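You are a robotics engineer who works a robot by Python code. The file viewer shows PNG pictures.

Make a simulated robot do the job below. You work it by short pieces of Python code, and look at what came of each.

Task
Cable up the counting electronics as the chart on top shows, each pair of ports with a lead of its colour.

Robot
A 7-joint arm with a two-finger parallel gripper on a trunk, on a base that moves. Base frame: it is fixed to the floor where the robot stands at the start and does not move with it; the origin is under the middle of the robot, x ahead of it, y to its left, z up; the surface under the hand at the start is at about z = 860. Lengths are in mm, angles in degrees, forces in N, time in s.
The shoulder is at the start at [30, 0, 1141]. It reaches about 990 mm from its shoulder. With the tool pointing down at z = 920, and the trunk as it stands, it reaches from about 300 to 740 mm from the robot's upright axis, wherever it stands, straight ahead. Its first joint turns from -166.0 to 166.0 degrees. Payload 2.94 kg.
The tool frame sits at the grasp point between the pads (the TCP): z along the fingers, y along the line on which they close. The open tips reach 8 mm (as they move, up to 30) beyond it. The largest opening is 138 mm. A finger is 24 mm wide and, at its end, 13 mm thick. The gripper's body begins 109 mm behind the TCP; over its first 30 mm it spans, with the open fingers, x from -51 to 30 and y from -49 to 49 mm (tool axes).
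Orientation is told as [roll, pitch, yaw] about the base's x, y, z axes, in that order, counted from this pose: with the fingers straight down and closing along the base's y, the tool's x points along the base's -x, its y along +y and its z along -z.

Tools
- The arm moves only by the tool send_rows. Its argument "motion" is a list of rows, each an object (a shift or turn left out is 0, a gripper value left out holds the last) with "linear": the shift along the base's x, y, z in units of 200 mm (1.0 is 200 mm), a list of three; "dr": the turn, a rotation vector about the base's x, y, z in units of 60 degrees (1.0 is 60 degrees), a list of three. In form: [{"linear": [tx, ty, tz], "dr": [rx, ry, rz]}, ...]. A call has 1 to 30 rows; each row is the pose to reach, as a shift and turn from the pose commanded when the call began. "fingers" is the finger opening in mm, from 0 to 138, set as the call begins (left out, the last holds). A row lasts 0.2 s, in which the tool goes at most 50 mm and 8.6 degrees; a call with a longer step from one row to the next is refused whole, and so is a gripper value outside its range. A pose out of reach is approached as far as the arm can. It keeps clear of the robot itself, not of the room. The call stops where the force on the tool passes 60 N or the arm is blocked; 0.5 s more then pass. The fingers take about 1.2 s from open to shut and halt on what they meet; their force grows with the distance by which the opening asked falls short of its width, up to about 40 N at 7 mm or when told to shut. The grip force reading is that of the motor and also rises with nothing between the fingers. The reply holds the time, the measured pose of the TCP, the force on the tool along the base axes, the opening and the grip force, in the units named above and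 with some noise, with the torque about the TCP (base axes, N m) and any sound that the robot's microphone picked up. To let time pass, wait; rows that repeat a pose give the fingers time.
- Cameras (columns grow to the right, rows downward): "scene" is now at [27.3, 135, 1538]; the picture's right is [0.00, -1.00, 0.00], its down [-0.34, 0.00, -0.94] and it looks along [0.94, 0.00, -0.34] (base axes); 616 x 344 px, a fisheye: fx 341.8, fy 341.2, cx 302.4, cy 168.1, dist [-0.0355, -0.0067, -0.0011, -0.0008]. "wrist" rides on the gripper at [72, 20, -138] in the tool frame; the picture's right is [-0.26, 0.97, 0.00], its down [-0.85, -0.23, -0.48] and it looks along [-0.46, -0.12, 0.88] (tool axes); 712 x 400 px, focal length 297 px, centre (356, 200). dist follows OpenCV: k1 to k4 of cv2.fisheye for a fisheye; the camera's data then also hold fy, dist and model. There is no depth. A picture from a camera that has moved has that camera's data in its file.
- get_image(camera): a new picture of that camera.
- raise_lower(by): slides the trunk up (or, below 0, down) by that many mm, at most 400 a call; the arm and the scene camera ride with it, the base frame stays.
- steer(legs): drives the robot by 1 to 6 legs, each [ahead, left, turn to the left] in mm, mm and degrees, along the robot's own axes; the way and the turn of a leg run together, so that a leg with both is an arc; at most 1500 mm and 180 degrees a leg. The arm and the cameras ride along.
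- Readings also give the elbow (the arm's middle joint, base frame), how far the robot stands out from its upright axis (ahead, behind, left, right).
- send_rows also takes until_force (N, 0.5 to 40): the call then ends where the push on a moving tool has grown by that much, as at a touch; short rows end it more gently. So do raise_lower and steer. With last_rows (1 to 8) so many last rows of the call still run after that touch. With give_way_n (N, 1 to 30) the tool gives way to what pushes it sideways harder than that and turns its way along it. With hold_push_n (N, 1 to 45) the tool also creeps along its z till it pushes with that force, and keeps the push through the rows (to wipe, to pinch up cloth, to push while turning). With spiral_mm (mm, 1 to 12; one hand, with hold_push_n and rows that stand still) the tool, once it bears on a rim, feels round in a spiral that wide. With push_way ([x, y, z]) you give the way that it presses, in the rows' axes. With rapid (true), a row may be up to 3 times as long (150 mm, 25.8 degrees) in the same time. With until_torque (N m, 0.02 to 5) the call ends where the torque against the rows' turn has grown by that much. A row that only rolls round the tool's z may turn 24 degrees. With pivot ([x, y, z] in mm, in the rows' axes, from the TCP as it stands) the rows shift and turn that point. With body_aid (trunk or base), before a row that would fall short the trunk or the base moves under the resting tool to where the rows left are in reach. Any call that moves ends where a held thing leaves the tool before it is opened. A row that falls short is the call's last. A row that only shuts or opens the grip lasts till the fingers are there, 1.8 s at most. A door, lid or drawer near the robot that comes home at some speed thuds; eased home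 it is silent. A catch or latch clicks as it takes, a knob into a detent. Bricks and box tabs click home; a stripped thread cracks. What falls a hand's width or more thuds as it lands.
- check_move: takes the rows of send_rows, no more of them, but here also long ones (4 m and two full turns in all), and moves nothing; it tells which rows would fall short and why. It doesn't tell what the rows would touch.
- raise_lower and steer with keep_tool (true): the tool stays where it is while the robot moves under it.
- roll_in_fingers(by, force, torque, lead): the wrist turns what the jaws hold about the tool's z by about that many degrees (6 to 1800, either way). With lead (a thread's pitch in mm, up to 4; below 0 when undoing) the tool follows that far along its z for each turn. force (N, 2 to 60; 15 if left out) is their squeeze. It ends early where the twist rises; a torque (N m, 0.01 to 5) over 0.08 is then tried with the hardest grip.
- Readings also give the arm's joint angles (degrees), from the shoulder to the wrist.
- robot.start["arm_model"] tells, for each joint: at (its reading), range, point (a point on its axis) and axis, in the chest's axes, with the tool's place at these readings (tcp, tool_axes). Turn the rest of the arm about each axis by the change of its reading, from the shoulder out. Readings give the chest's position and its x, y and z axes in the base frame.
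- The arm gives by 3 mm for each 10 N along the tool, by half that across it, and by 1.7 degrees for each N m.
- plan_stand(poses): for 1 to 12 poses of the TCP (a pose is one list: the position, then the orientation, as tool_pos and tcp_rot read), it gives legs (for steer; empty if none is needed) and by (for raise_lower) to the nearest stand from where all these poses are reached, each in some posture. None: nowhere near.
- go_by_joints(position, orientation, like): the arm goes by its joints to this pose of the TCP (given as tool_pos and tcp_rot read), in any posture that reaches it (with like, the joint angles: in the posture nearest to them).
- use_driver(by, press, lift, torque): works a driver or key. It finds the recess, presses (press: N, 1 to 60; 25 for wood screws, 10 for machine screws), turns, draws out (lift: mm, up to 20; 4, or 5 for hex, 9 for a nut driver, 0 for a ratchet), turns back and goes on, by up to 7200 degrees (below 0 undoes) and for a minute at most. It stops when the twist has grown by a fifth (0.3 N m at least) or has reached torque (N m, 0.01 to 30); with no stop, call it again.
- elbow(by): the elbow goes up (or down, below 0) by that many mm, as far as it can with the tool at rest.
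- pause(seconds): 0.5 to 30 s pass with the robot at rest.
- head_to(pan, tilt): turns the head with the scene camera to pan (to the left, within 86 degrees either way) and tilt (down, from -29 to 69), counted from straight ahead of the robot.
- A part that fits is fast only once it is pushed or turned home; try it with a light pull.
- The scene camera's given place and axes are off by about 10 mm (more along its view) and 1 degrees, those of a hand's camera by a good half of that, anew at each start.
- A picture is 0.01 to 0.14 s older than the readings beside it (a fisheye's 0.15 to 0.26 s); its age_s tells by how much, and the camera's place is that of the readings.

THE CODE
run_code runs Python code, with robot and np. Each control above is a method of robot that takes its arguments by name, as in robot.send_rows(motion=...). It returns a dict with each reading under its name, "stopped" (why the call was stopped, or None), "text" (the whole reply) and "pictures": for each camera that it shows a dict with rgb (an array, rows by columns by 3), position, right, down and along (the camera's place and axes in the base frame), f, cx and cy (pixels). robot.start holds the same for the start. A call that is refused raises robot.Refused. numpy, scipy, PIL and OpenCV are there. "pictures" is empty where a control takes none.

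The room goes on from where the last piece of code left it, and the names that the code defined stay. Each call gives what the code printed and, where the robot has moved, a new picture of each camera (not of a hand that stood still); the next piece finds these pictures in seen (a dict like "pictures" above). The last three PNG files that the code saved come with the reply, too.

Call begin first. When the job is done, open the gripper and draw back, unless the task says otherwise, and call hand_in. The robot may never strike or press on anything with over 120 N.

Request:
begin()

```text
The code runs in /workdir/runs/start0.
t: 0.0
tool_pos: [271.8, -216.8, 1285.0]
tcp_rot: [0.0, 0.1, 0.0]
wrist_force: [-0.5, 0.8, -0.2]
torque: [0.01, -0.01, -0.03]
gripper_width: 137.8
grasp_force: 0.0
joint angles: [4.9, -10.9, -30.3, 95.6, -5.5, 93.8, -35.1]
elbow: [-9.9, -12.6, 1500.3]
trunk travel left (down, up): [-361.0, 93.0]
robot x, y, heading: [1.5, 3.4, -0.1]
stands out: [322.0, 283.0, 283.0, 309.0]
chest position: [-0.9, -0.5, 1140.6]
chest axes: [[1.0, 0.0, 0.0], [0.0, 1.0, 0.0], [0.0, 0.0, 1.0]]
head pan, tilt: [0.0, 20.1]
at 0 s; pictures: scene, wrist
```

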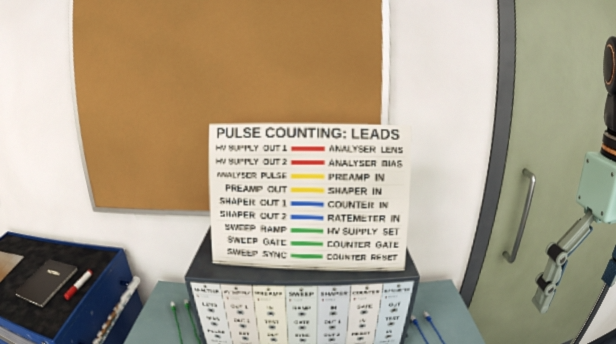

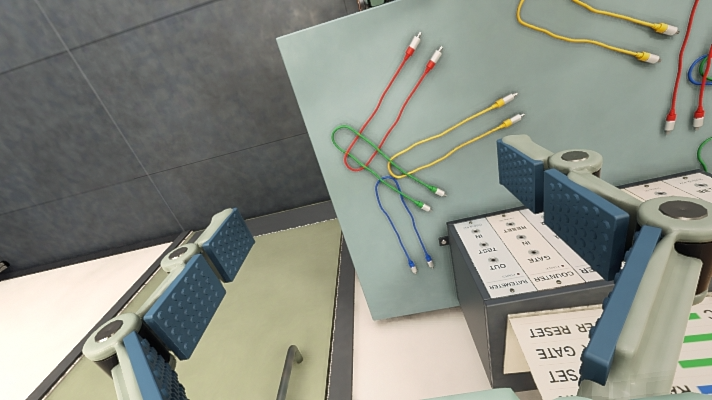

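```python
import cv2, json
from PIL import Image
def save(p,name,s=2,crop=None):
    im=p['rgb']
    if crop: im=im[crop[1]:crop[3],crop[0]:crop[2]]
    im=cv2.resize(im,None,fx=s,fy=s,interpolation=cv2.INTER_CUBIC)
    Image.fromarray(im).save(name)
print(robot.start.keys())
print(robot.start['arm_model'])
p=robot.start['pictures']['scene']
print({k:v for k,v in p.items() if k!='rgb'})
print({k:v for k,v in robot.start['pictures']['wrist'].items() if k!='rgb'})
save(p,'a.png',4,(180,110,440,344))
r=robot.head_to(pan=0,tilt=50)
print(r['text'])
p=robot.get_image(camera='scene')
print(p.keys())
save(p['pictures']['scene'],'b.png',2.5)
```

```text
dict_keys(['stopped', 'text', 't', 'tool_pos', 'tcp_rot', 'wrist_force', 'torque', 'gripper_width', 'grasp_force', 'joint angles', 'elbow', 'trunk travel left (down, up)', 'robot x, y, heading', 'stands out', 'chest position', 'chest axes', 'head pan, tilt', 'pictures', 'arm_model'])
{'at': [4.88, -10.92, -30.33, 95.58, -5.48, 93.82, -35.15], 'range': [[-164.0, 164.0], [-84.0, 118.0], [-147.0, 147.0], [2.0, 147.0], [-164.0, 164.0], [-115.0, 115.0], [-172.0, 172.0]], 'point': [[30.0, 0.0, -140.0], [30.0, 0.0, 0.0], [9.6, 1.7, 106.0], [-10.5, -13.9, 359.1], [77.1, -79.5, 400.6], [271.3, -216.2, 416.6], [271.4, -216.2, 346.6]], 'axis': [[0.0, 0.0, -1.0], [0.0851, 0.9964, 0.0], [-0.1887, 0.0161, 0.9819], [0.5675, 0.8178, 0.0956], [0.816, -0.5742, 0.0672], [0.5754, 0.8178, 0.0003], [0.0007, -0.0001, -1.0]], 'slides': [False, False, False, False, False, False, False], 'tcp': [271.5, -216.2, 144.6], 'tool_axes': [[-1.0, -0.0003, -0.0007], [-0.0003, 1.0, -0.0001], [0.0007, -0.0001, -1.0]]}
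{'position': array([  27.3,  135. , 1538. ]), 'right': array([ 0., -1.,  0.]), 'down': array([-0.3429,  0.    , -0.9394]), 'along': array([ 0.9394,  0.    , -0.3429]), 'f': 341.8, 'cx': 302.4, 'cy': 168.1, 'fy': 341.2, 'dist': array([-0.0355, -0.0067, -0.0011, -0.0008]), 'model': 'fisheye', 'age_s': 0.232}
{'position': array([ 198. , -197.1, 1423.7]), 'right': array([0.2621, 0.965 , 0.0015]), 'down': array([ 0.8481, -0.231 ,  0.4768]), 'along': array([ 0.4604, -0.1237, -0.8791]), 'f': 297.0, 'cx': 356.0, 'cy': 200.0, 'age_s': 0.035}
t: 1.0
tool_pos: [271.8, -216.8, 1285.0]
tcp_rot: [0.0, 0.1, 0.0]
wrist_force: [0.6, -0.3, -0.5]
torque: [0.0, 0.01, 0.0]
gripper_width: 137.8
grasp_force: 0.1
joint angles: [4.9, -10.9, -30.3, 95.6, -5.5, 93.8, -35.1]
elbow: [-9.9, -12.6, 1500.3]
trunk travel left (down, up): [-361.0, 93.0]
robot x, y, heading: [1.5, 3.4, -0.1]
stands out: [322.0, 283.0, 283.0, 309.0]
chest position: [-0.9, -0.5, 1140.6]
chest axes: [[1.0, 0.0, 0.0], [0.0, 1.0, 0.0], [0.0, 0.0, 1.0]]
head pan, tilt: [0.0, 20.1]
cut short: leg 1
dict_keys(['stopped', 'text', 'taken', 'pictures'])
at 1 s; pictures: scene, wrist, a.png, b.png
```

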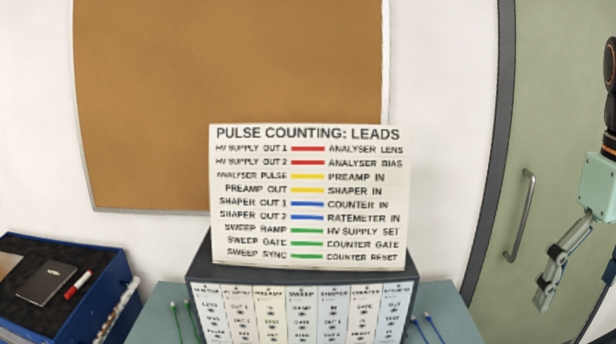

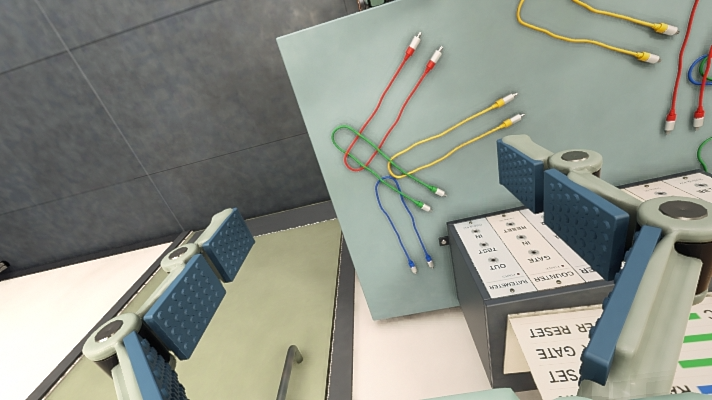

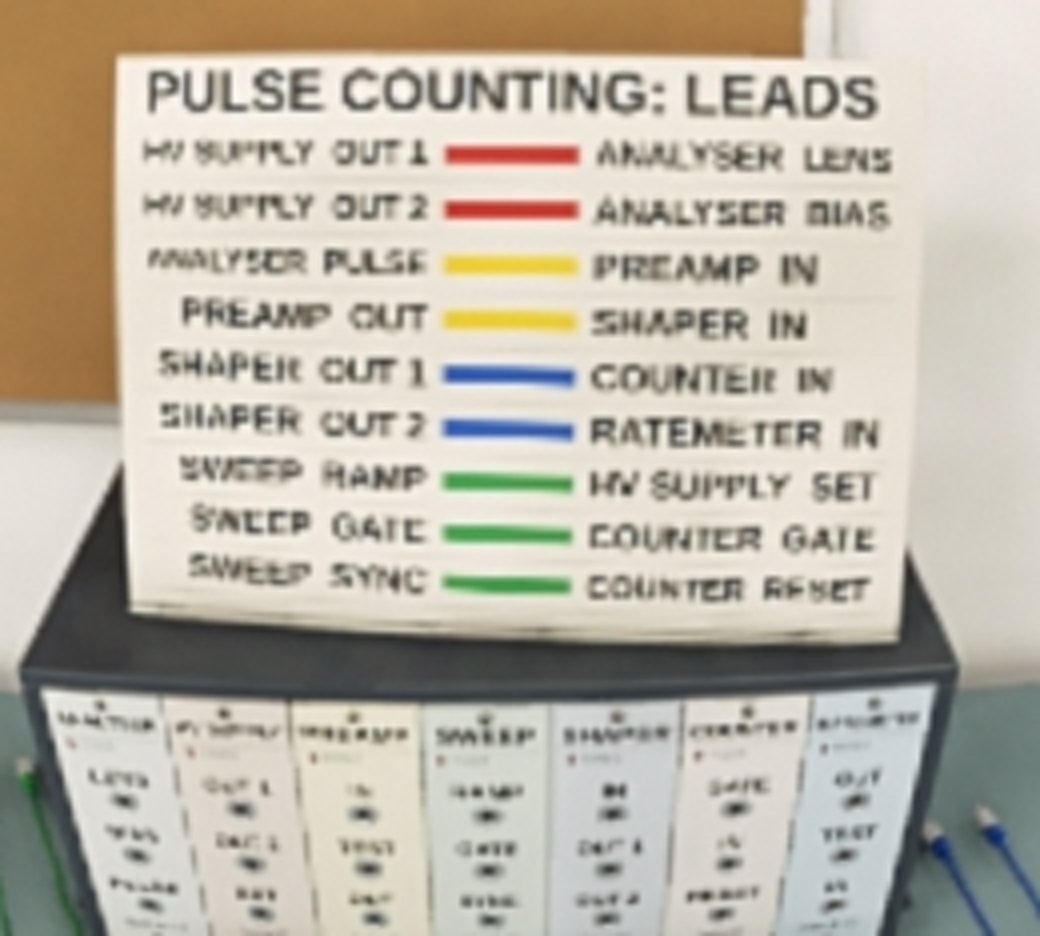

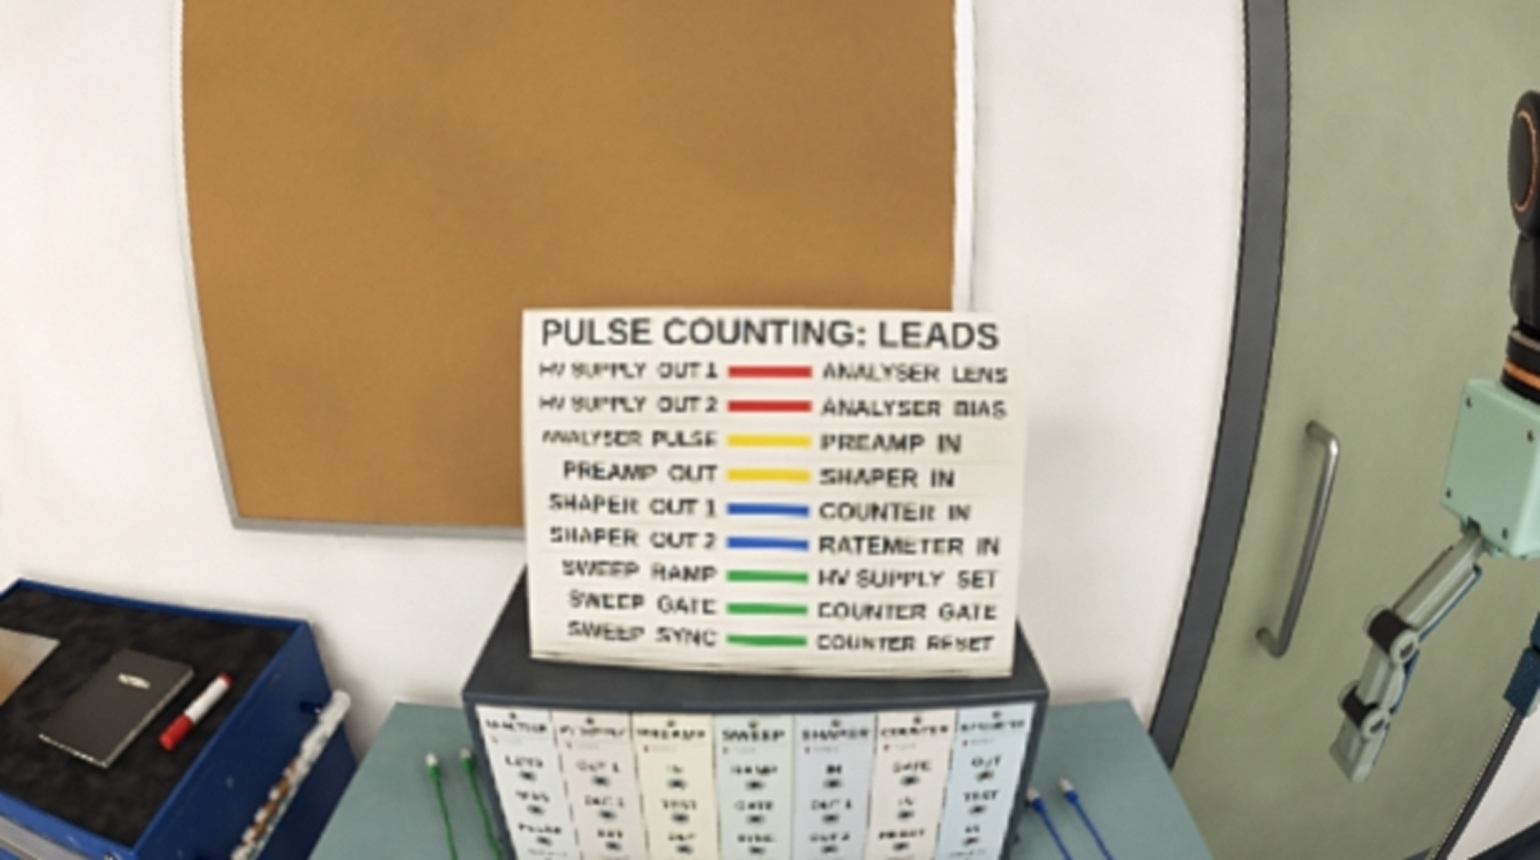

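```python
print(r['stopped'])
r=robot.head_to(pan=0,tilt=35)
print(r['text'], r['stopped'])
```

```text
None
t: 2.0
tool_pos: [271.8, -216.8, 1285.0]
tcp_rot: [0.0, 0.1, 0.0]
wrist_force: [0.1, 0.4, -0.1]
torque: [0.04, 0.01, 0.01]
gripper_width: 137.8
grasp_force: 0.0
joint angles: [4.9, -10.9, -30.3, 95.6, -5.5, 93.8, -35.1]
elbow: [-9.9, -12.6, 1500.3]
trunk travel left (down, up): [-361.0, 93.0]
robot x, y, heading: [1.5, 3.4, -0.1]
stands out: [322.0, 283.0, 283.0, 309.0]
chest position: [-0.9, -0.5, 1140.6]
chest axes: [[1.0, 0.0, 0.0], [0.0, 1.0, 0.0], [0.0, 0.0, 1.0]]
head pan, tilt: [0.0, 20.1]
cut short: leg 1 None
at 2 s; pictures: scene, wrist
```

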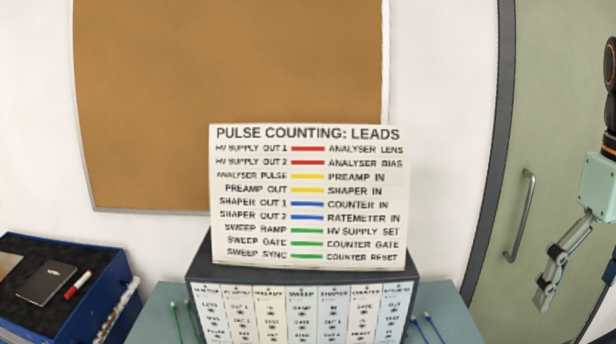

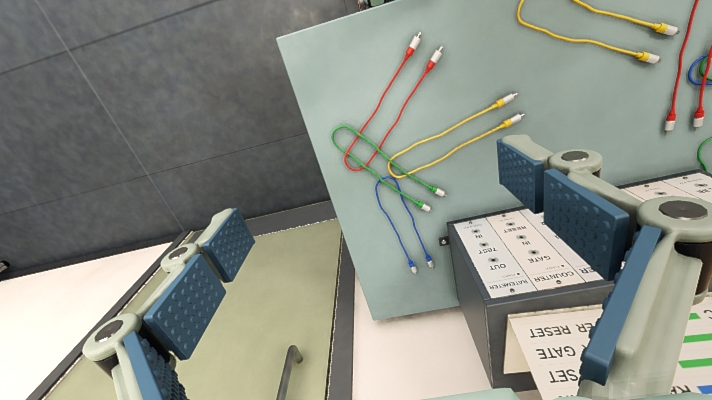

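```python
from scipy.spatial.transform import Rotation as Rot
def ray(p,u,v):
    if p.get('model')=='fisheye':
        K=np.array([[p['f'],0,p['cx']],[0,p['fy'],p['cy']],[0,0,1.]])
        q=cv2.fisheye.undistortPoints(np.array([[[u,v]]],float),K,np.array(p['dist'],float))[0,0]
    else:
        q=np.array([(u-p['cx'])/p['f'],(v-p['cy'])/p['f']])
    d=q[0]*np.array(p['right'])+q[1]*np.array(p['down'])+np.array(p['along'])
    return np.array(p['position'],float),d/np.linalg.norm(d)
def onz(p,u,v,z=860):
    o,d=ray(p,u,v); return o+d*(z-o[2])/d[2]
def onx(p,u,v,x):
    o,d=ray(p,u,v); return o+d*(x-o[0])/d[0]
def tri(obs):
    A=np.zeros((3,3));b=np.zeros(3)
    rs=[ray(*o) for o in obs]
    for o,d in rs:
        M=np.eye(3)-np.outer(d,d);A+=M;b+=M@o
    X=np.linalg.solve(A,b)
    return X,[float(np.linalg.norm(np.cross(X-o,d))) for o,d in rs]
def proj(p,X):
    X=np.atleast_2d(np.array(X,float))-p['position']
    c=np.stack([X@p['right'],X@p['down'],X@p['along']],1)
    if p.get('model')=='fisheye':
        K=np.array([[p['f'],0,p['cx']],[0,p['fy'],p['cy']],[0,0,1.]])
        return cv2.fisheye.distortPoints((c[:,:2]/c[:,2:]).reshape(-1,1,2),K,np.array(p['dist'],float)).reshape(-1,2)
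    return c[:,:2]/c[:,2:]*p['f']+[p['cx'],p['cy']]
np.set_printoptions(precision=1,suppress=True)
S0=robot.start['pictures']['scene'];W0=robot.start['pictures']['wrist']
print(tri([(S0,395,303),(W0,495,263)]))
print(tri([(S0,419,277),(W0,484,304)]))
for uv in [(277,38),(373,320),(415,42),(437,55),(510,97),(517,119),(413,268),(440,192),(665,29),(448,223)]:
    print(uv,onz(W0,*uv))
r=robot.elbow(by=-120)
print(r['text'])
r=robot.head_to(pan=0,tilt=50)
print(r['text'])
```

```text
(array([ 561.3,  -62.8, 1042.5]), [7.801920766373323, 7.801920766373291])
(array([ 565.7, -106.4, 1110.7]), [9.604558807413449, 9.60455880741355])
(277, 38) [ 162.4 -322.9  860. ]
(373, 320) [ 869.9 -330.   860. ]
(415, 42) [ 228.5 -102.1  860. ]
(437, 55) [257.8 -69.2 860. ]
(510, 97) [361.2  49.6 860. ]
(517, 119) [405.5  61.4 860. ]
(413, 268) [ 714.3 -190.8  860. ]
(440, 192) [521.5 -98.8 860. ]
(665, 29) [317.8 298.7 860. ]
(448, 223) [604.7 -91.7 860. ]
t: 4.3
tool_pos: [272.2, -216.5, 1285.5]
tcp_rot: [0.0, -0.2, 0.0]
wrist_force: [-0.3, 0.4, -0.4]
torque: [0.02, -0.05, -0.02]
gripper_width: 137.8
grasp_force: 0.0
joint angles: [-68.4, -48.6, -51.8, 95.6, -40.1, 113.2, 9.9]
elbow: [-37.6, -244.7, 1393.5]
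trunk travel left (down, up): [-361.0, 93.0]
robot x, y, heading: [1.5, 3.4, -0.1]
stands out: [322.0, 283.0, 283.0, 318.0]
chest position: [-0.7, -1.0, 1140.2]
chest axes: [[1.0, 0.0, -0.0002], [0.0, 1.0, 0.0006], [0.0002, -0.0006, 1.0]]
head pan, tilt: [0.0, 20.1]
t: 5.7
tool_pos: [271.1, -215.3, 1285.1]
tcp_rot: [0.0, -0.1, 0.0]
wrist_force: [0.7, -0.6, -0.7]
torque: [0.02, -0.01, 0.0]
gripper_width: 137.8
grasp_force: 0.1
joint angles: [-68.4, -48.5, -51.9, 95.5, -40.0, 113.3, 9.8]
elbow: [-37.6, -244.7, 1393.5]
trunk travel left (down, up): [-361.0, 93.0]
robot x, y, heading: [1.5, 3.4, -0.1]
stands out: [322.0, 283.0, 283.0, 316.0]
chest position: [-0.9, -0.5, 1140.3]
chest axes: [[1.0, 0.0, 0.0], [0.0, 1.0, 0.0], [0.0, 0.0, 1.0]]
head pan, tilt: [0.0, 50.1]
at 6 s; pictures: scene, wrist
```

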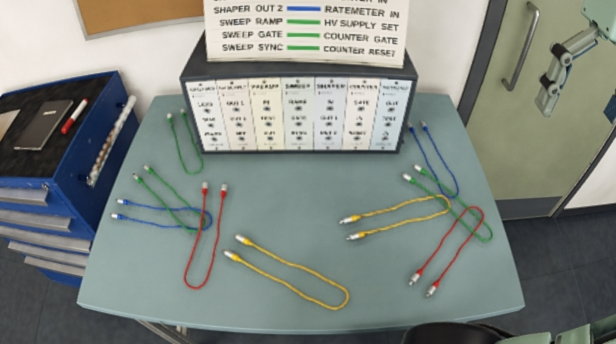

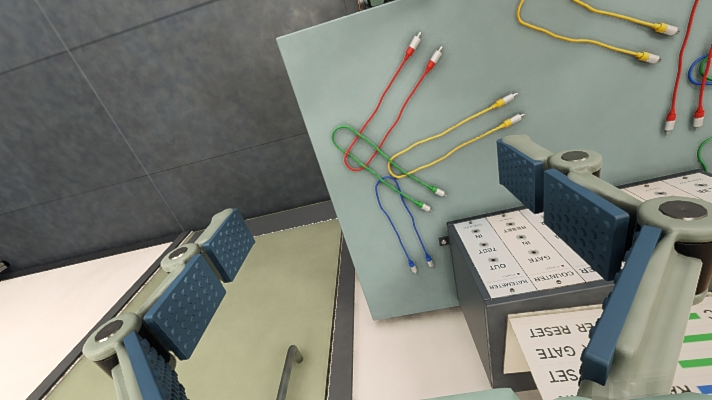

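```python
S1=seen['scene'];W1=seen['wrist']
print({k:v for k,v in S1.items() if k!='rgb'})
save(S1,'a.png',3,(60,40,540,344))
save(S1,'b.png',5,(170,60,430,170))
save(W1,'c.png',3,(300,0,712,330))
```

```text
{'position': array([   6.7,  135. , 1485.6]), 'right': array([ 0., -1.,  0.]), 'down': array([-0.8,  0. , -0.6]), 'along': array([ 0.6,  0. , -0.8]), 'f': 341.8, 'cx': 302.4, 'cy': 168.1, 'fy': 341.2, 'dist': array([-0., -0., -0., -0.]), 'model': 'fisheye', 'age_s': 0.237}
at 6 s; pictures: a.png, b.png, c.png
```

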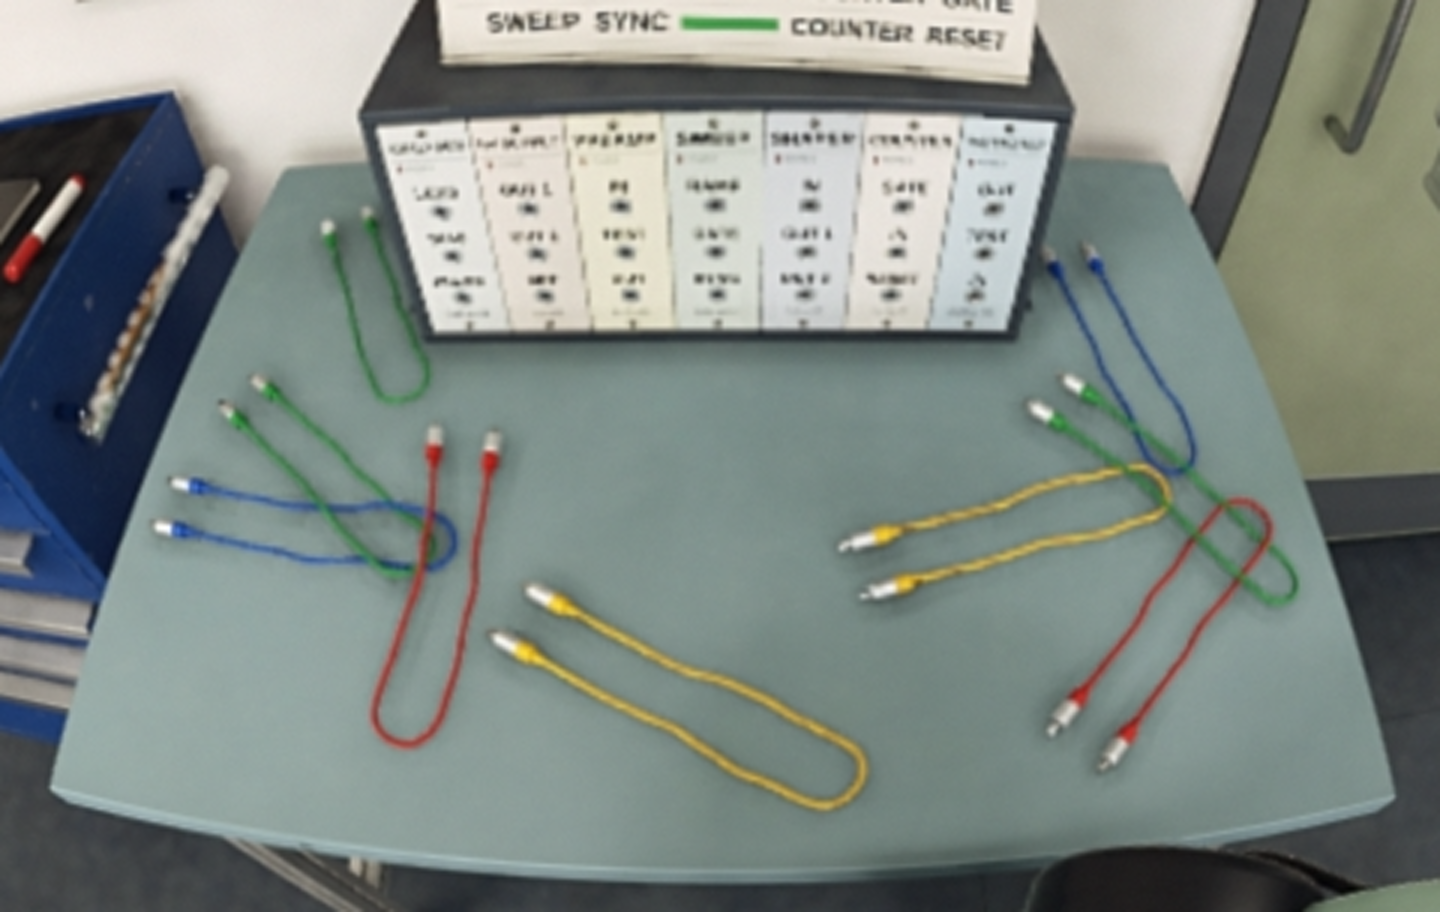

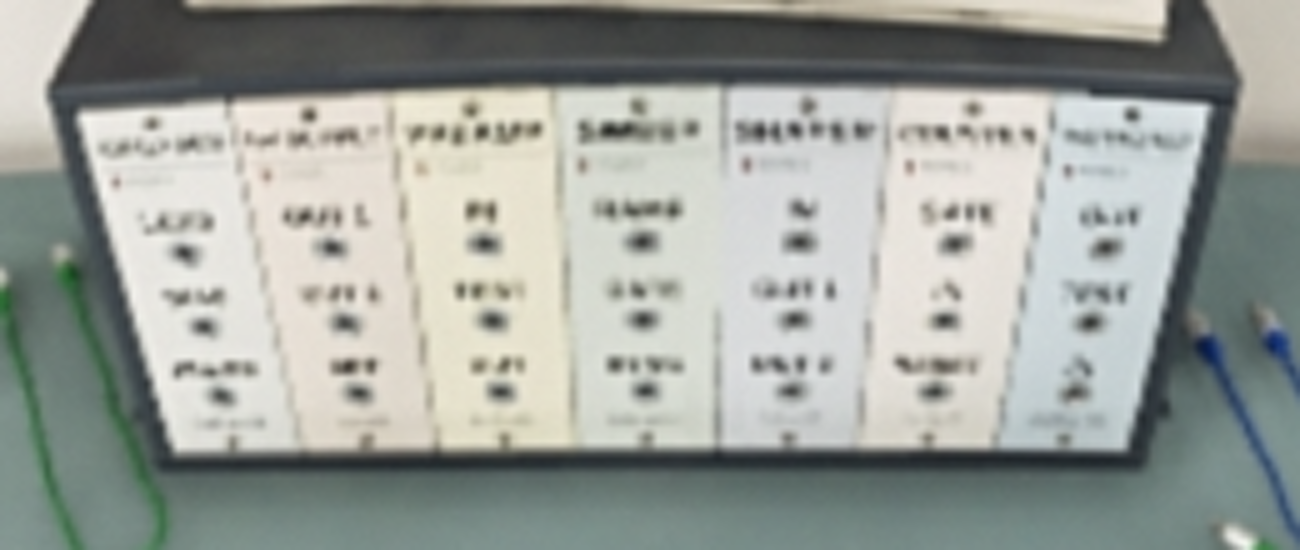

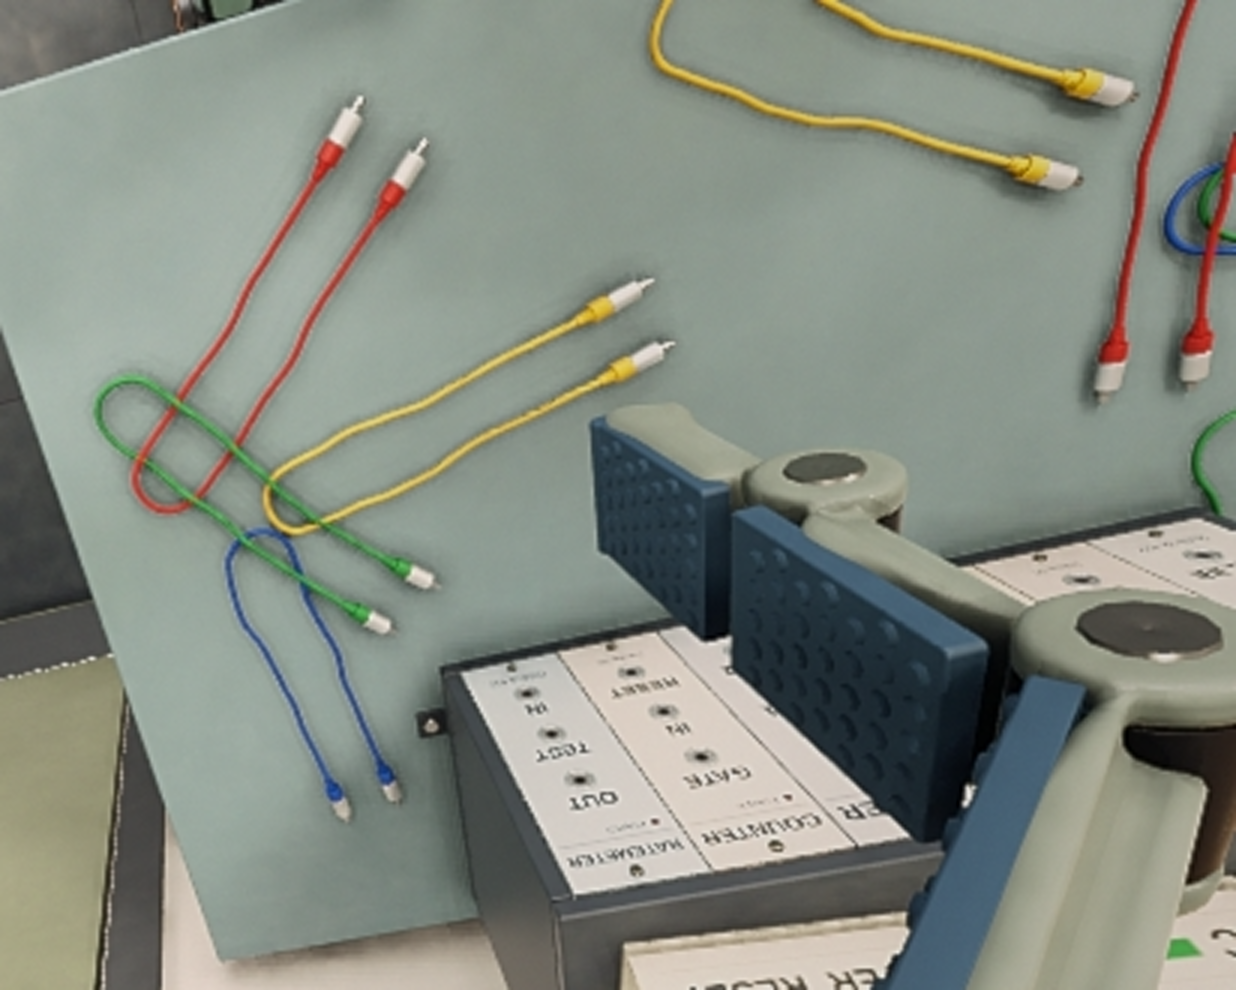

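```python
np.set_printoptions(precision=2,suppress=True)
def s1(u,v): return (60+u/3-1/3,40+v/3-1/3)
for n,uv in dict(rackL=(427,338),rackR=(1016,338),tFL=(52,790),tFR=(1393,795),tBL=(285,168),tBR=(1163,163),
   g1a=(328,228),g1b=(370,213),g2a=(260,383),g2b=(226,408),b1a=(182,485),b1b=(165,527),r1a=(434,438),r1b=(492,442),y1a=(540,595),y1b=(505,643),
   y2a=(860,543),y2b=(882,590),r2a=(1063,718),r2b=(1112,755),g3a=(1073,384),g3b=(1041,411),b2a=(1046,255),b2b=(1090,251)).items():
    print(n,onz(S1,*s1(*uv),z=865))
for uv in [(184,254),(206,327),(222,394),(642,242),(643,320),(646,390),(1106,246),(1091,322),(1074,391),(55,95),(1240,80)]:
    print(uv,onx(S1,170+uv[0]/5-.4,60+uv[1]/5-.4,600))
print([m for m in dir(robot) if not m.startswith('_')])
```

```text
rackL [578.75 391.08 865.  ]
rackR [ 578.59 -108.94  865.  ]
tFL [145.07 622.47 865.  ]
tFR [ 143.41 -340.46  865.  ]
tBL [831.37 611.4  865.  ]
tBR [ 839.31 -333.75  865.  ]
g1a [727.69 527.36 865.  ]
g1b [747.58 487.25 865.  ]
g2a [528.79 537.01 865.  ]
g2b [500.97 562.48 865.  ]
b1a [420.16 579.74 865.  ]
b1b [379.02 582.8  865.  ]
r1a [472.49 364.58 865.  ]
r1b [469.2  316.79 865.  ]
y1a [337.09 264.92 865.  ]
y1b [298.97 285.66 865.  ]
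y2a [380.25  41.62 865.  ]
y2b [341.74  28.9  865.  ]
r2a [238.34 -86.74 865.  ]
r2b [ 208.31 -117.62  865.  ]
g3a [ 527.61 -149.48  865.  ]
g3b [ 499.34 -115.38  865.  ]
b2a [ 684.01 -159.59  865.  ]
b2b [ 691.67 -206.18  865.  ]
(184, 254) [600.   358.44 986.44]
(206, 327) [600.   356.52 939.52]
(222, 394) [600.   357.11 893.32]
(642, 242) [600.   144.92 988.42]
(643, 320) [600.   144.88 940.24]
(646, 390) [600.   143.82 893.47]
(1106, 246) [600.   -69.07 990.5 ]
(1091, 322) [600.   -70.29 942.3 ]
(1074, 391) [600.   -69.98 895.07]
(55, 95) [ 600.    400.75 1081.61]
(1240, 80) [ 600.   -113.57 1088.34]
['Refused', 'start']
at 6 s; pictures: none, as the robot has not moved
```

```python
lib=r'''
import numpy as np, cv2
from scipy.spatial.transform import Rotation as Rot
from scipy.optimize import least_squares
AM=robot.start['arm_model']
Q0=np.array(AM['at']);PT=np.array(AM['point']);AX=np.array(AM['axis']);AX=AX/np.linalg.norm(AX,axis=1)[:,None]
RNG=np.array(AM['range']);T0=np.array(AM['tcp']);RT0=Rot.from_matrix(np.array(AM['tool_axes']).T).as_matrix()
RD=np.diag([-1.,1,-1])
def rpy2R(r): return Rot.from_euler('xyz',r,degrees=True).as_matrix()@RD
def R2rpy(R): return Rot.from_matrix(R@RD.T).as_euler('xyz',degrees=True)
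def rv(v): return Rot.from_rotvec(np.radians(np.array(v,float))).as_matrix()
def rod(a,t):
    K=np.array([[0,-a[2],a[1]],[a[2],0,-a[0]],[-a[1],a[0],0]]);return np.eye(3)+np.sin(t)*K+(1-np.cos(t))*K@K
def fk(q,full=False):
    R=np.eye(3);t=np.zeros(3);ps=[];ax=[]
    for i in range(7):
        ps.append(R@PT[i]+t);ax.append(R@AX[i])
        Ri=rod(AX[i],np.radians(q[i]-Q0[i]));ti=PT[i]-Ri@PT[i]
        t=R@ti+t;R=R@Ri
    if full: return R@T0+t,R@RT0,np.array(ps),np.array(ax)
    return R@T0+t,R@RT0
def ik(p,R,q0,it=80,mid=0.0):
    q=np.array(q0,float)
    for k in range(it):
        P,RR,ps,ax=fk(q,True)
        e=np.r_[(p-P)/300,Rot.from_matrix(R@RR.T).as_rotvec()]
        if np.linalg.norm(e)<1e-4 and (mid==0 or k>25): break
        J=np.vstack([np.cross(ax,P-ps).T/300,ax.T])
        Ji=J.T@np.linalg.inv(J@J.T+1e-4*np.eye(6))
        dq=Ji@e
        if mid:
            c=(q-RNG.mean(1))/((RNG[:,1]-RNG[:,0])/2)
            dq+= (np.eye(7)-Ji@J)@(-mid*c**5)
        s=np.abs(dq).max()
        if s>0.3:dq*=0.3/s
        q=np.clip(q+np.degrees(dq),RNG[:,0],RNG[:,1])
    P,RR=fk(q)
    return q,np.linalg.norm(P-p)+300*np.linalg.norm(Rot.from_matrix(R@RR.T).as_rotvec())
def toolR(yaw,tilt,camup=True):
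    # fingers point along heading yaw, tilted 'tilt' deg from straight down; closing axis level
    R=rv([0,0,yaw])@rv([0,-tilt,0])@RD
    return R@rv([0,0,180]) if camup else R
'''
exec(lib)
q=[-68.4,-48.5,-51.9,95.5,-40.0,113.3,9.8]
P,R,ps,ax=fk(q,True);print(P+[-0.9,-.5,1140.3],R2rpy(R),ps)
print(fk(np.zeros(7),True))
for camup in (True,False):
  for bx in (0,-150):
    for y in (-60,140,350):
        for z in (910,1005):
            ch=np.array([bx,100,1140.])
            qq,e=ik(np.array([545,y,z])-ch,toolR(0,45,camup),[0,0,0,90,0,45,150 if camup else 0],mid=.1)
            print(camup,bx,y,z,qq.round(),round(e,1),(fk(qq,True)[2][3]+ch).round())
```

```text
[ 270.43 -216.83 1285.54] [-0.05 -0.07  0.  ] [[  30.      0.   -140.  ]
 [  30.      0.      0.  ]
 [   0.27  -75.2    71.52]
 [ -39.04 -247.59  254.4 ]
 [  55.7  -253.43  322.88]
 [ 271.02 -216.17  417.24]
 [ 271.14 -216.18  347.24]]
(array([ 30.04,   0.05, 981.98]), array([[ 1.,  0.,  0.],
       [-0.,  1.,  0.],
       [-0., -0.,  1.]]), array([[  30.  ,    0.  , -140.  ],
       [  30.  ,    0.  ,    0.  ],
       [  29.98,   -0.04,  107.96],
       [  64.23,   -0.  ,  360.02],
       [  30.03,    0.04,  471.95],
       [  30.03,   -0.01,  709.98],
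       [  30.  ,    0.02,  779.98]]), array([[ 0.,  0., -1.],
       [ 0.,  1.,  0.],
       [ 0., -0.,  1.],
       [ 0.,  1., -0.],
       [ 0., -0.,  1.],
       [ 0.,  1.,  0.],
       [ 0.,  0.,  1.]]))
True 0 -60 910 [ 11.  34. -17. 130. 135.  36.  27.] 0.0 [ 251.   47. 1421.]
True 0 -60 1005 [ 14.  18. -14. 130. 113.  24.  48.] 0.0 [ 167.   58. 1472.]
True 0 140 910 [ 25.  36.  35. 136.  29. -38. 146.] 0.0 [ 249.   18. 1416.]
True 0 140 1005 [  1.  14.   9. 136.  25. -16. 159.] 0.0 [ 149.  103. 1482.]
True 0 350 910 [   7.  118.  117.  125. -164.  115.  172.] 546.0 [357.  92. 985.]
True 0 350 1005 [  14.   42.   65.  120. -106.   58.  172.] 642.3 [ 281.   70. 1399.]
True -150 -60 910 [ 47.  52.  38. 102.  40. -11. 105.] 0.0 [  99. -106. 1341.]
True -150 -60 1005 [ 35.  35.  21. 102.  55.   4. 105.] 0.0 [  80.  -23. 1416.]
True -150 140 910 [  9.  43.  17. 107.  36. -19. 139.] 0.0 [ 149.   68. 1380.]
True -150 140 1005 [ -7.  31.  -2. 107.  47.  -4. 137.] 0.0 [  92.  123. 1432.]
True -150 350 910 [-52.  54. -34.  94.  72.   0. 147.] 0.0 [  85.  329. 1330.]
True -150 350 1005 [-69.  58. -65.  93.  75.  24. 156.] 0.0 [  23.  381. 1317.]
False 0 -60 910 [  -2.   37.  -32.  130.  131.   42. -143.] 0.0 [ 271.   90. 1410.]
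False 0 -60 1005 [  10.   18.  -18.  130.  113.   25. -131.] 0.0 [ 171.   64. 1471.]
False 0 140 910 [-17.  30. -11. 136.   3. -31.   7.] 0.0 [ 234.  155. 1433.]
False 0 140 1005 [-23.  14. -17. 136.   6. -14.   1.] 0.0 [ 145.  137. 1481.]
False 0 350 910 [ -20.   38.   21.  121. -117.   40.  142.] 0.0 [ 259.  195. 1404.]
False 0 350 1005 [-24.  24.  16. 120. -96.  31. 122.] 0.0 [ 186.  181. 1456.]
False -150 -60 910 [ 44.  50.  34. 102.  29.  -9. -61.] 0.0 [ 104.  -92. 1349.]
False -150 -60 1005 [ 36.  36.  23. 101.  43.   3. -64.] 0.0 [  78.  -28. 1414.]
False -150 140 910 [-15.  43. -13. 107. -10. -14.  20.] 0.0 [ 141.  163. 1382.]
False -150 140 1005 [-13.  31. -10. 107. -16.  -2.  22.] 0.0 [  90.  142. 1431.]
False -150 350 910 [-51.  54. -33.  94. -55.   0.  94.] 0.0 [  87.  327. 1331.]
False -150 350 1005 [-37.  39. -13.  93. -56.  15.  80.] 0.0 [  85.  246. 1400.]
at 6 s; pictures: none, as the robot has not moved
```

```python
ims=[]
for pan,tilt in [(86,55),(-86,55)]:
    r=robot.head_to(pan=pan,tilt=tilt); print(r['head pan, tilt'])
    robot.pause(seconds=0.5)
    ims.append(robot.get_image(camera='scene')['pictures']['scene']['rgb'])
r=robot.head_to(pan=0,tilt=50)
Image.fromarray(np.hstack(ims)).save('a.png')
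```

```text
[86.0, 54.9]
[-85.9, 54.9]
at 14 s; pictures: scene, wrist, a.png
```

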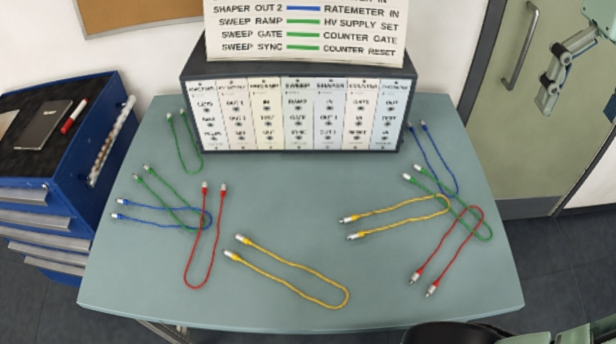

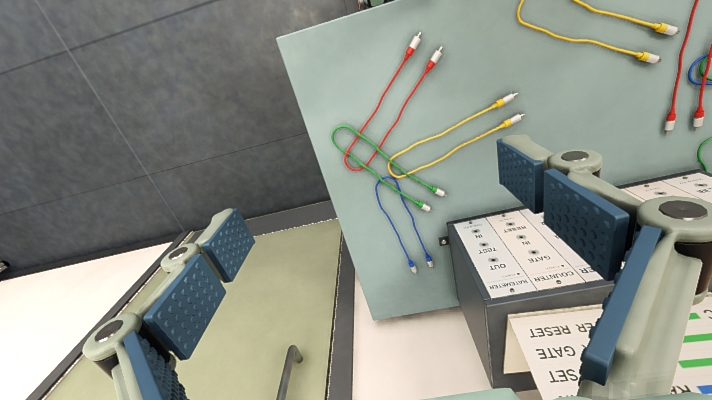

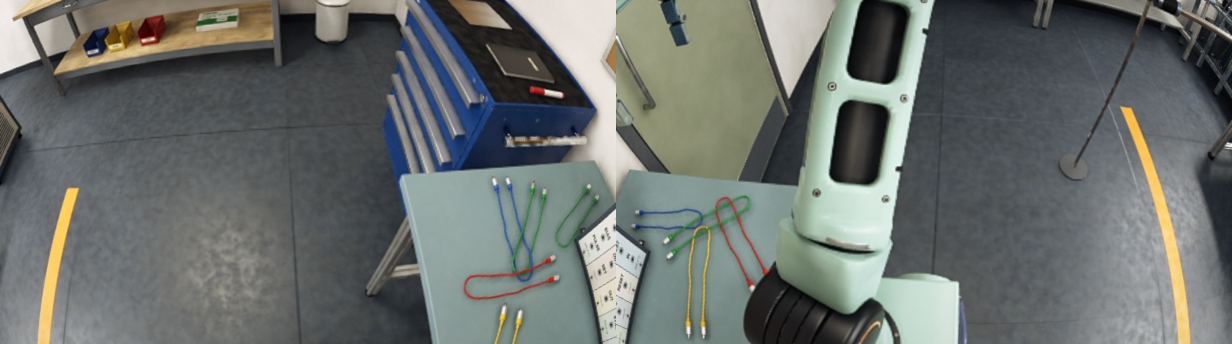

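```python
lib2=r'''
ST={}
def upd(r):
    for k in ('tool_pos','tcp_rot','joint angles','chest position','chest axes','gripper_width','wrist_force','torque','grasp_force','robot x, y, heading','elbow'):
        if k in r: ST[k]=np.array(r[k],float)
    ST['r']=r
    return r
def pose(): return ST['tool_pos'].copy(),rpy2R(ST['tcp_rot'])
def brief(r,tag=''):
    extra=[l for l in r['text'].split('\n') if l.split(':')[0] not in ('t','tool_pos','tcp_rot','wrist_force','torque','gripper_width','grasp_force','joint angles','elbow','trunk travel left (down, up)','robot x, y, heading','stands out','chest position','chest axes','head pan, tilt')]
    print(tag,'p',r['tool_pos'],'rot',r['tcp_rot'],'F',r['wrist_force'],'w',r['gripper_width'],'q',np.round(r['joint angles']).astype(int).tolist(),r['stopped'] or '',extra or '')
CMD={}
def sync(): CMD['p'],CMD['R']=pose()
def rows_to(p,R,step=35,astep=7,p0=None,R0=None,n=None):
    p0=CMD['p'] if p0 is None else p0;R0=CMD['R'] if R0 is None else R0
    d=np.array(p,float)-p0;w=np.degrees(Rot.from_matrix(R@R0.T).as_rotvec())
    n=n or max(1,int(np.ceil(max(np.linalg.norm(d)/step,np.linalg.norm(w)/astep))))
    return [dict(linear=(d*k/n/200).tolist(),dr=(w*k/n/60).tolist()) for k in range(1,n+1)]
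def go(p,R=None,step=35,astep=7,hold=0,v=False,**kw):
    p=np.array(p,float);R=CMD['R'] if R is None else R
    while True:
        rows=rows_to(p,R,step,astep);last=len(rows)+hold<=30
        if last: rows=rows+[rows[-1]]*hold
        else: rows=rows[:min(28,len(rows)-1)]
        r=upd(robot.send_rows(motion=rows,**kw))
        tp=CMD['p']+np.array(rows[-1]['linear'])*200;tR=rv(np.array(rows[-1]['dr'])*60)@CMD['R']
        P,RR=pose();err=np.linalg.norm(P-tp);ea=np.degrees(Rot.from_matrix(RR@tR.T).magnitude())
        if r['stopped'] or err>6 or ea>3:
            brief(r,'!!go err %.1f %.1f'%(err,ea));sync();r['bad']=True;return r
        CMD['p'],CMD['R']=tp,tR
        if last: break
    if v: brief(r)
    r['bad']=False
    return r
def grip(w,n=1):
    return upd(robot.send_rows(motion=[dict(linear=[0,0,0])]*n,fingers=w))
def snap(cam='wrist',wait=0.5):
    if wait: upd(robot.pause(seconds=wait))
    p=robot.get_image(camera=cam)['pictures'][cam]
    p['tp'],p['tR']=pose();p['w']=float(ST['gripper_width']);p['q']=ST['joint angles'].copy()
    return p
def chk(p,R):
    d=np.array(p,float)-CMD['p'];w=np.degrees(Rot.from_matrix(R@CMD['R'].T).as_rotvec())
    return robot.check_move(motion=rows_to(p,R,n=12))['text']
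'''
exec(lib2)
r=upd(robot.steer(legs=[[-110,60,0]]));print(r['text']);sync()
R=toolR(0,30,False)
print(R2rpy(R))
print(chk([380,140,1080],R))
```

```text
t: 15.2
tool_pos: [163.1, -157.5, 1284.9]
tcp_rot: [0.0, -0.1, 0.0]
wrist_force: [0.5, 0.3, -0.1]
torque: [-0.03, -0.01, 0.0]
gripper_width: 137.8
grasp_force: 0.1
joint angles: [-68.4, -48.5, -51.9, 95.5, -40.0, 113.3, 9.8]
elbow: [-146.8, -187.1, 1392.8]
trunk travel left (down, up): [-360.0, 93.0]
robot x, y, heading: [-108.4, 56.7, 0.2]
stands out: [322.0, 283.0, 283.0, 316.0]
chest position: [-107.9, 59.4, 1140.7]
chest axes: [[1.0, 0.0, 0.0001], [0.0, 1.0, -0.0002], [-0.0001, 0.0002, 1.0]]
head pan, tilt: [0.1, 50.0]
[  0. -30.   0.]
every row is in reach
at 15 s; pictures: scene, wrist
```

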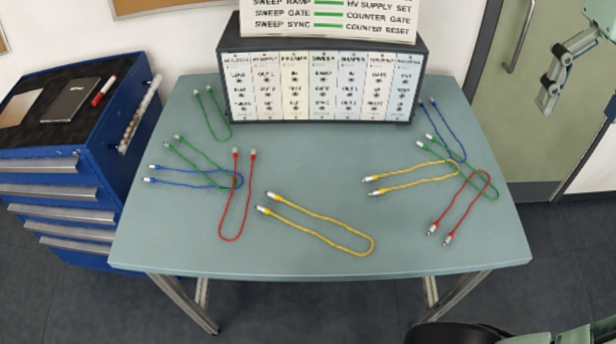

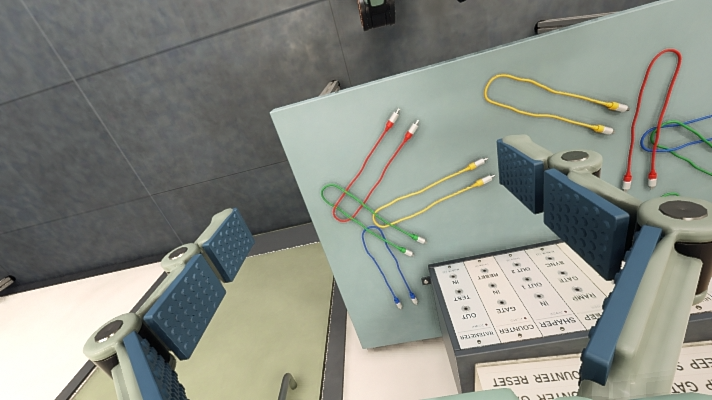

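```python
r=go([380,140,1080],toolR(0,30,False),v=True)
r=go([420,140,1000],toolR(0,45,False),v=True)
A=[snap()]
def show(p,name='a.png',s=2,crop=None,flip=True):
    im=p['rgb']
    if crop: im=im[crop[1]:crop[3],crop[0]:crop[2]]
    im=cv2.resize(im,None,fx=s,fy=s,interpolation=cv2.INTER_CUBIC)
    if flip: im=im[::-1,::-1]
    Image.fromarray(np.ascontiguousarray(im)).save(name)
show(A[0])
```

```text
p [378.4, 141.4, 1078.9] rot [0.0, -29.7, 0.1] F [0.0, -0.6, 0.0] w 137.8 q [-107, -13, -86, 127, -45, 32, 52]  ["joints allow a turn about the tool's z of: [140.0, -250.0]"]
 p [416.5, 140.6, 1000.3] rot [0.0, -45.0, 0.0] F [-0.9, 0.8, -0.7] w 137.8 q [-138, -26, -117, 138, -122, 35, 123]  ["joints allow a turn about the tool's z of: [80.0, -310.0]"]
at 20 s; pictures: scene, wrist, a.png
```

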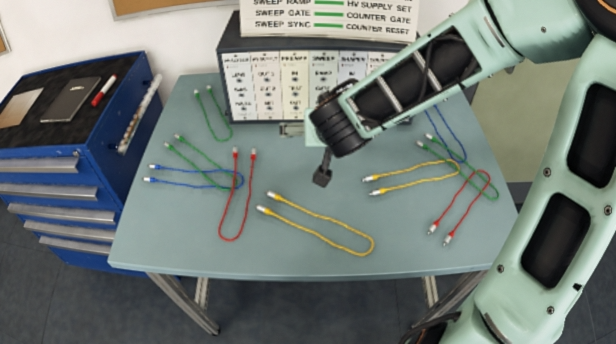

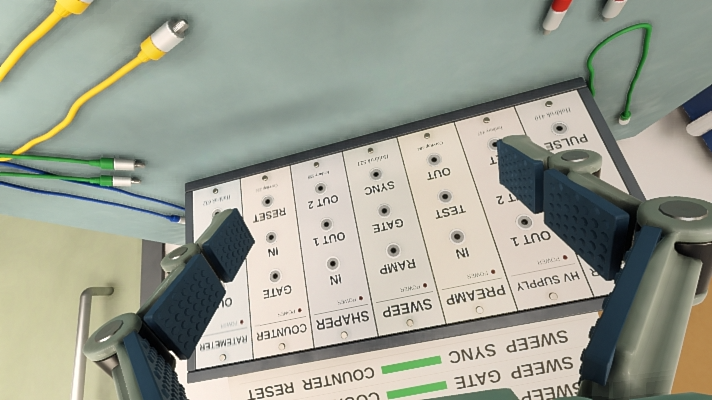

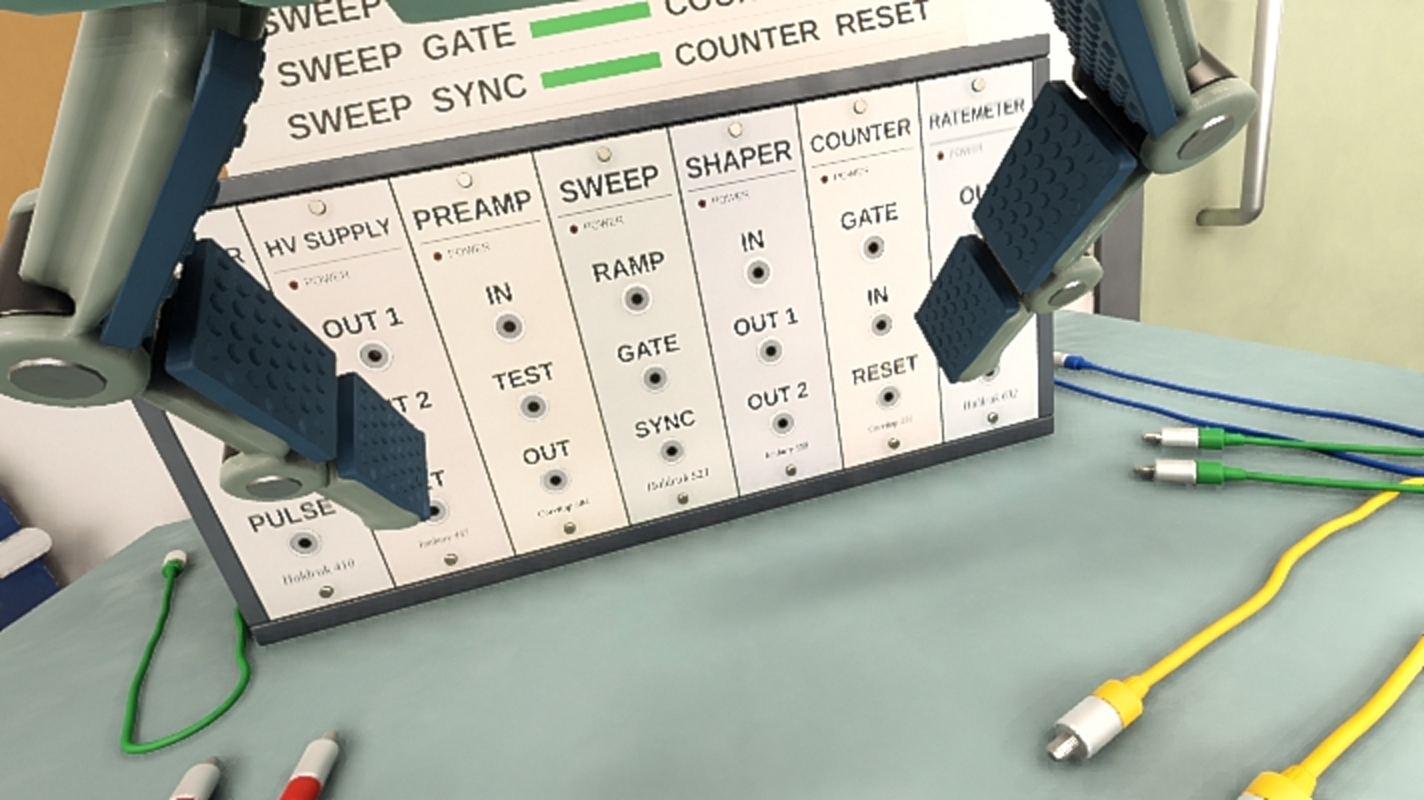

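```python
print(A[0]['tp'],CMD['p'])
views=[([470,140,980],0,30),([480,290,990],0,30),([480,300,1000],15,40),([480,0,980],0,30),([470,-10,1000],-20,35),([470,60,970],25,30),([470,230,970],-25,30)]
for P,yaw,t in views:
    r=go(P,toolR(yaw,t,False))
    if r['bad']: break
    A.append(snap(wait=0.7));print(A[-1]['tp']-P,A[-1]['q'].round())
Image.fromarray(np.vstack([np.hstack([A[i]['rgb'][::-1,::-1] for i in ii]) for ii in ((1,2),(3,4),(5,6))])).save('a.png')
```

```text
[ 416.7  140.7 1000.3] [ 420.  140. 1000.]
[-1.8  1.3 -0.7] [-142.  -38. -119.  118.  -82.   37.   77.]
[-0.1  2.6  1.2] [-163.  -48. -115.  104.  -84.   55.   86.]
[0.3 1.4 0.9] [-156.  -45. -114.  114. -101.   42.   87.]
[0.3 1.3 1. ] [-120.  -44. -112.  116.  -80.   35.   56.]
[-1.7  0.4  0.4] [-126.  -35. -117.  121.  -90.   38.   90.]
[-0.1  0.8 -0.2] [-118.  -53. -106.  116.  -73.   35.   25.]
[0.1 0.7 0.1] [-162.  -51. -115.  105.  -86.   67.  108.]
at 36 s; pictures: scene, wrist, a.png
```

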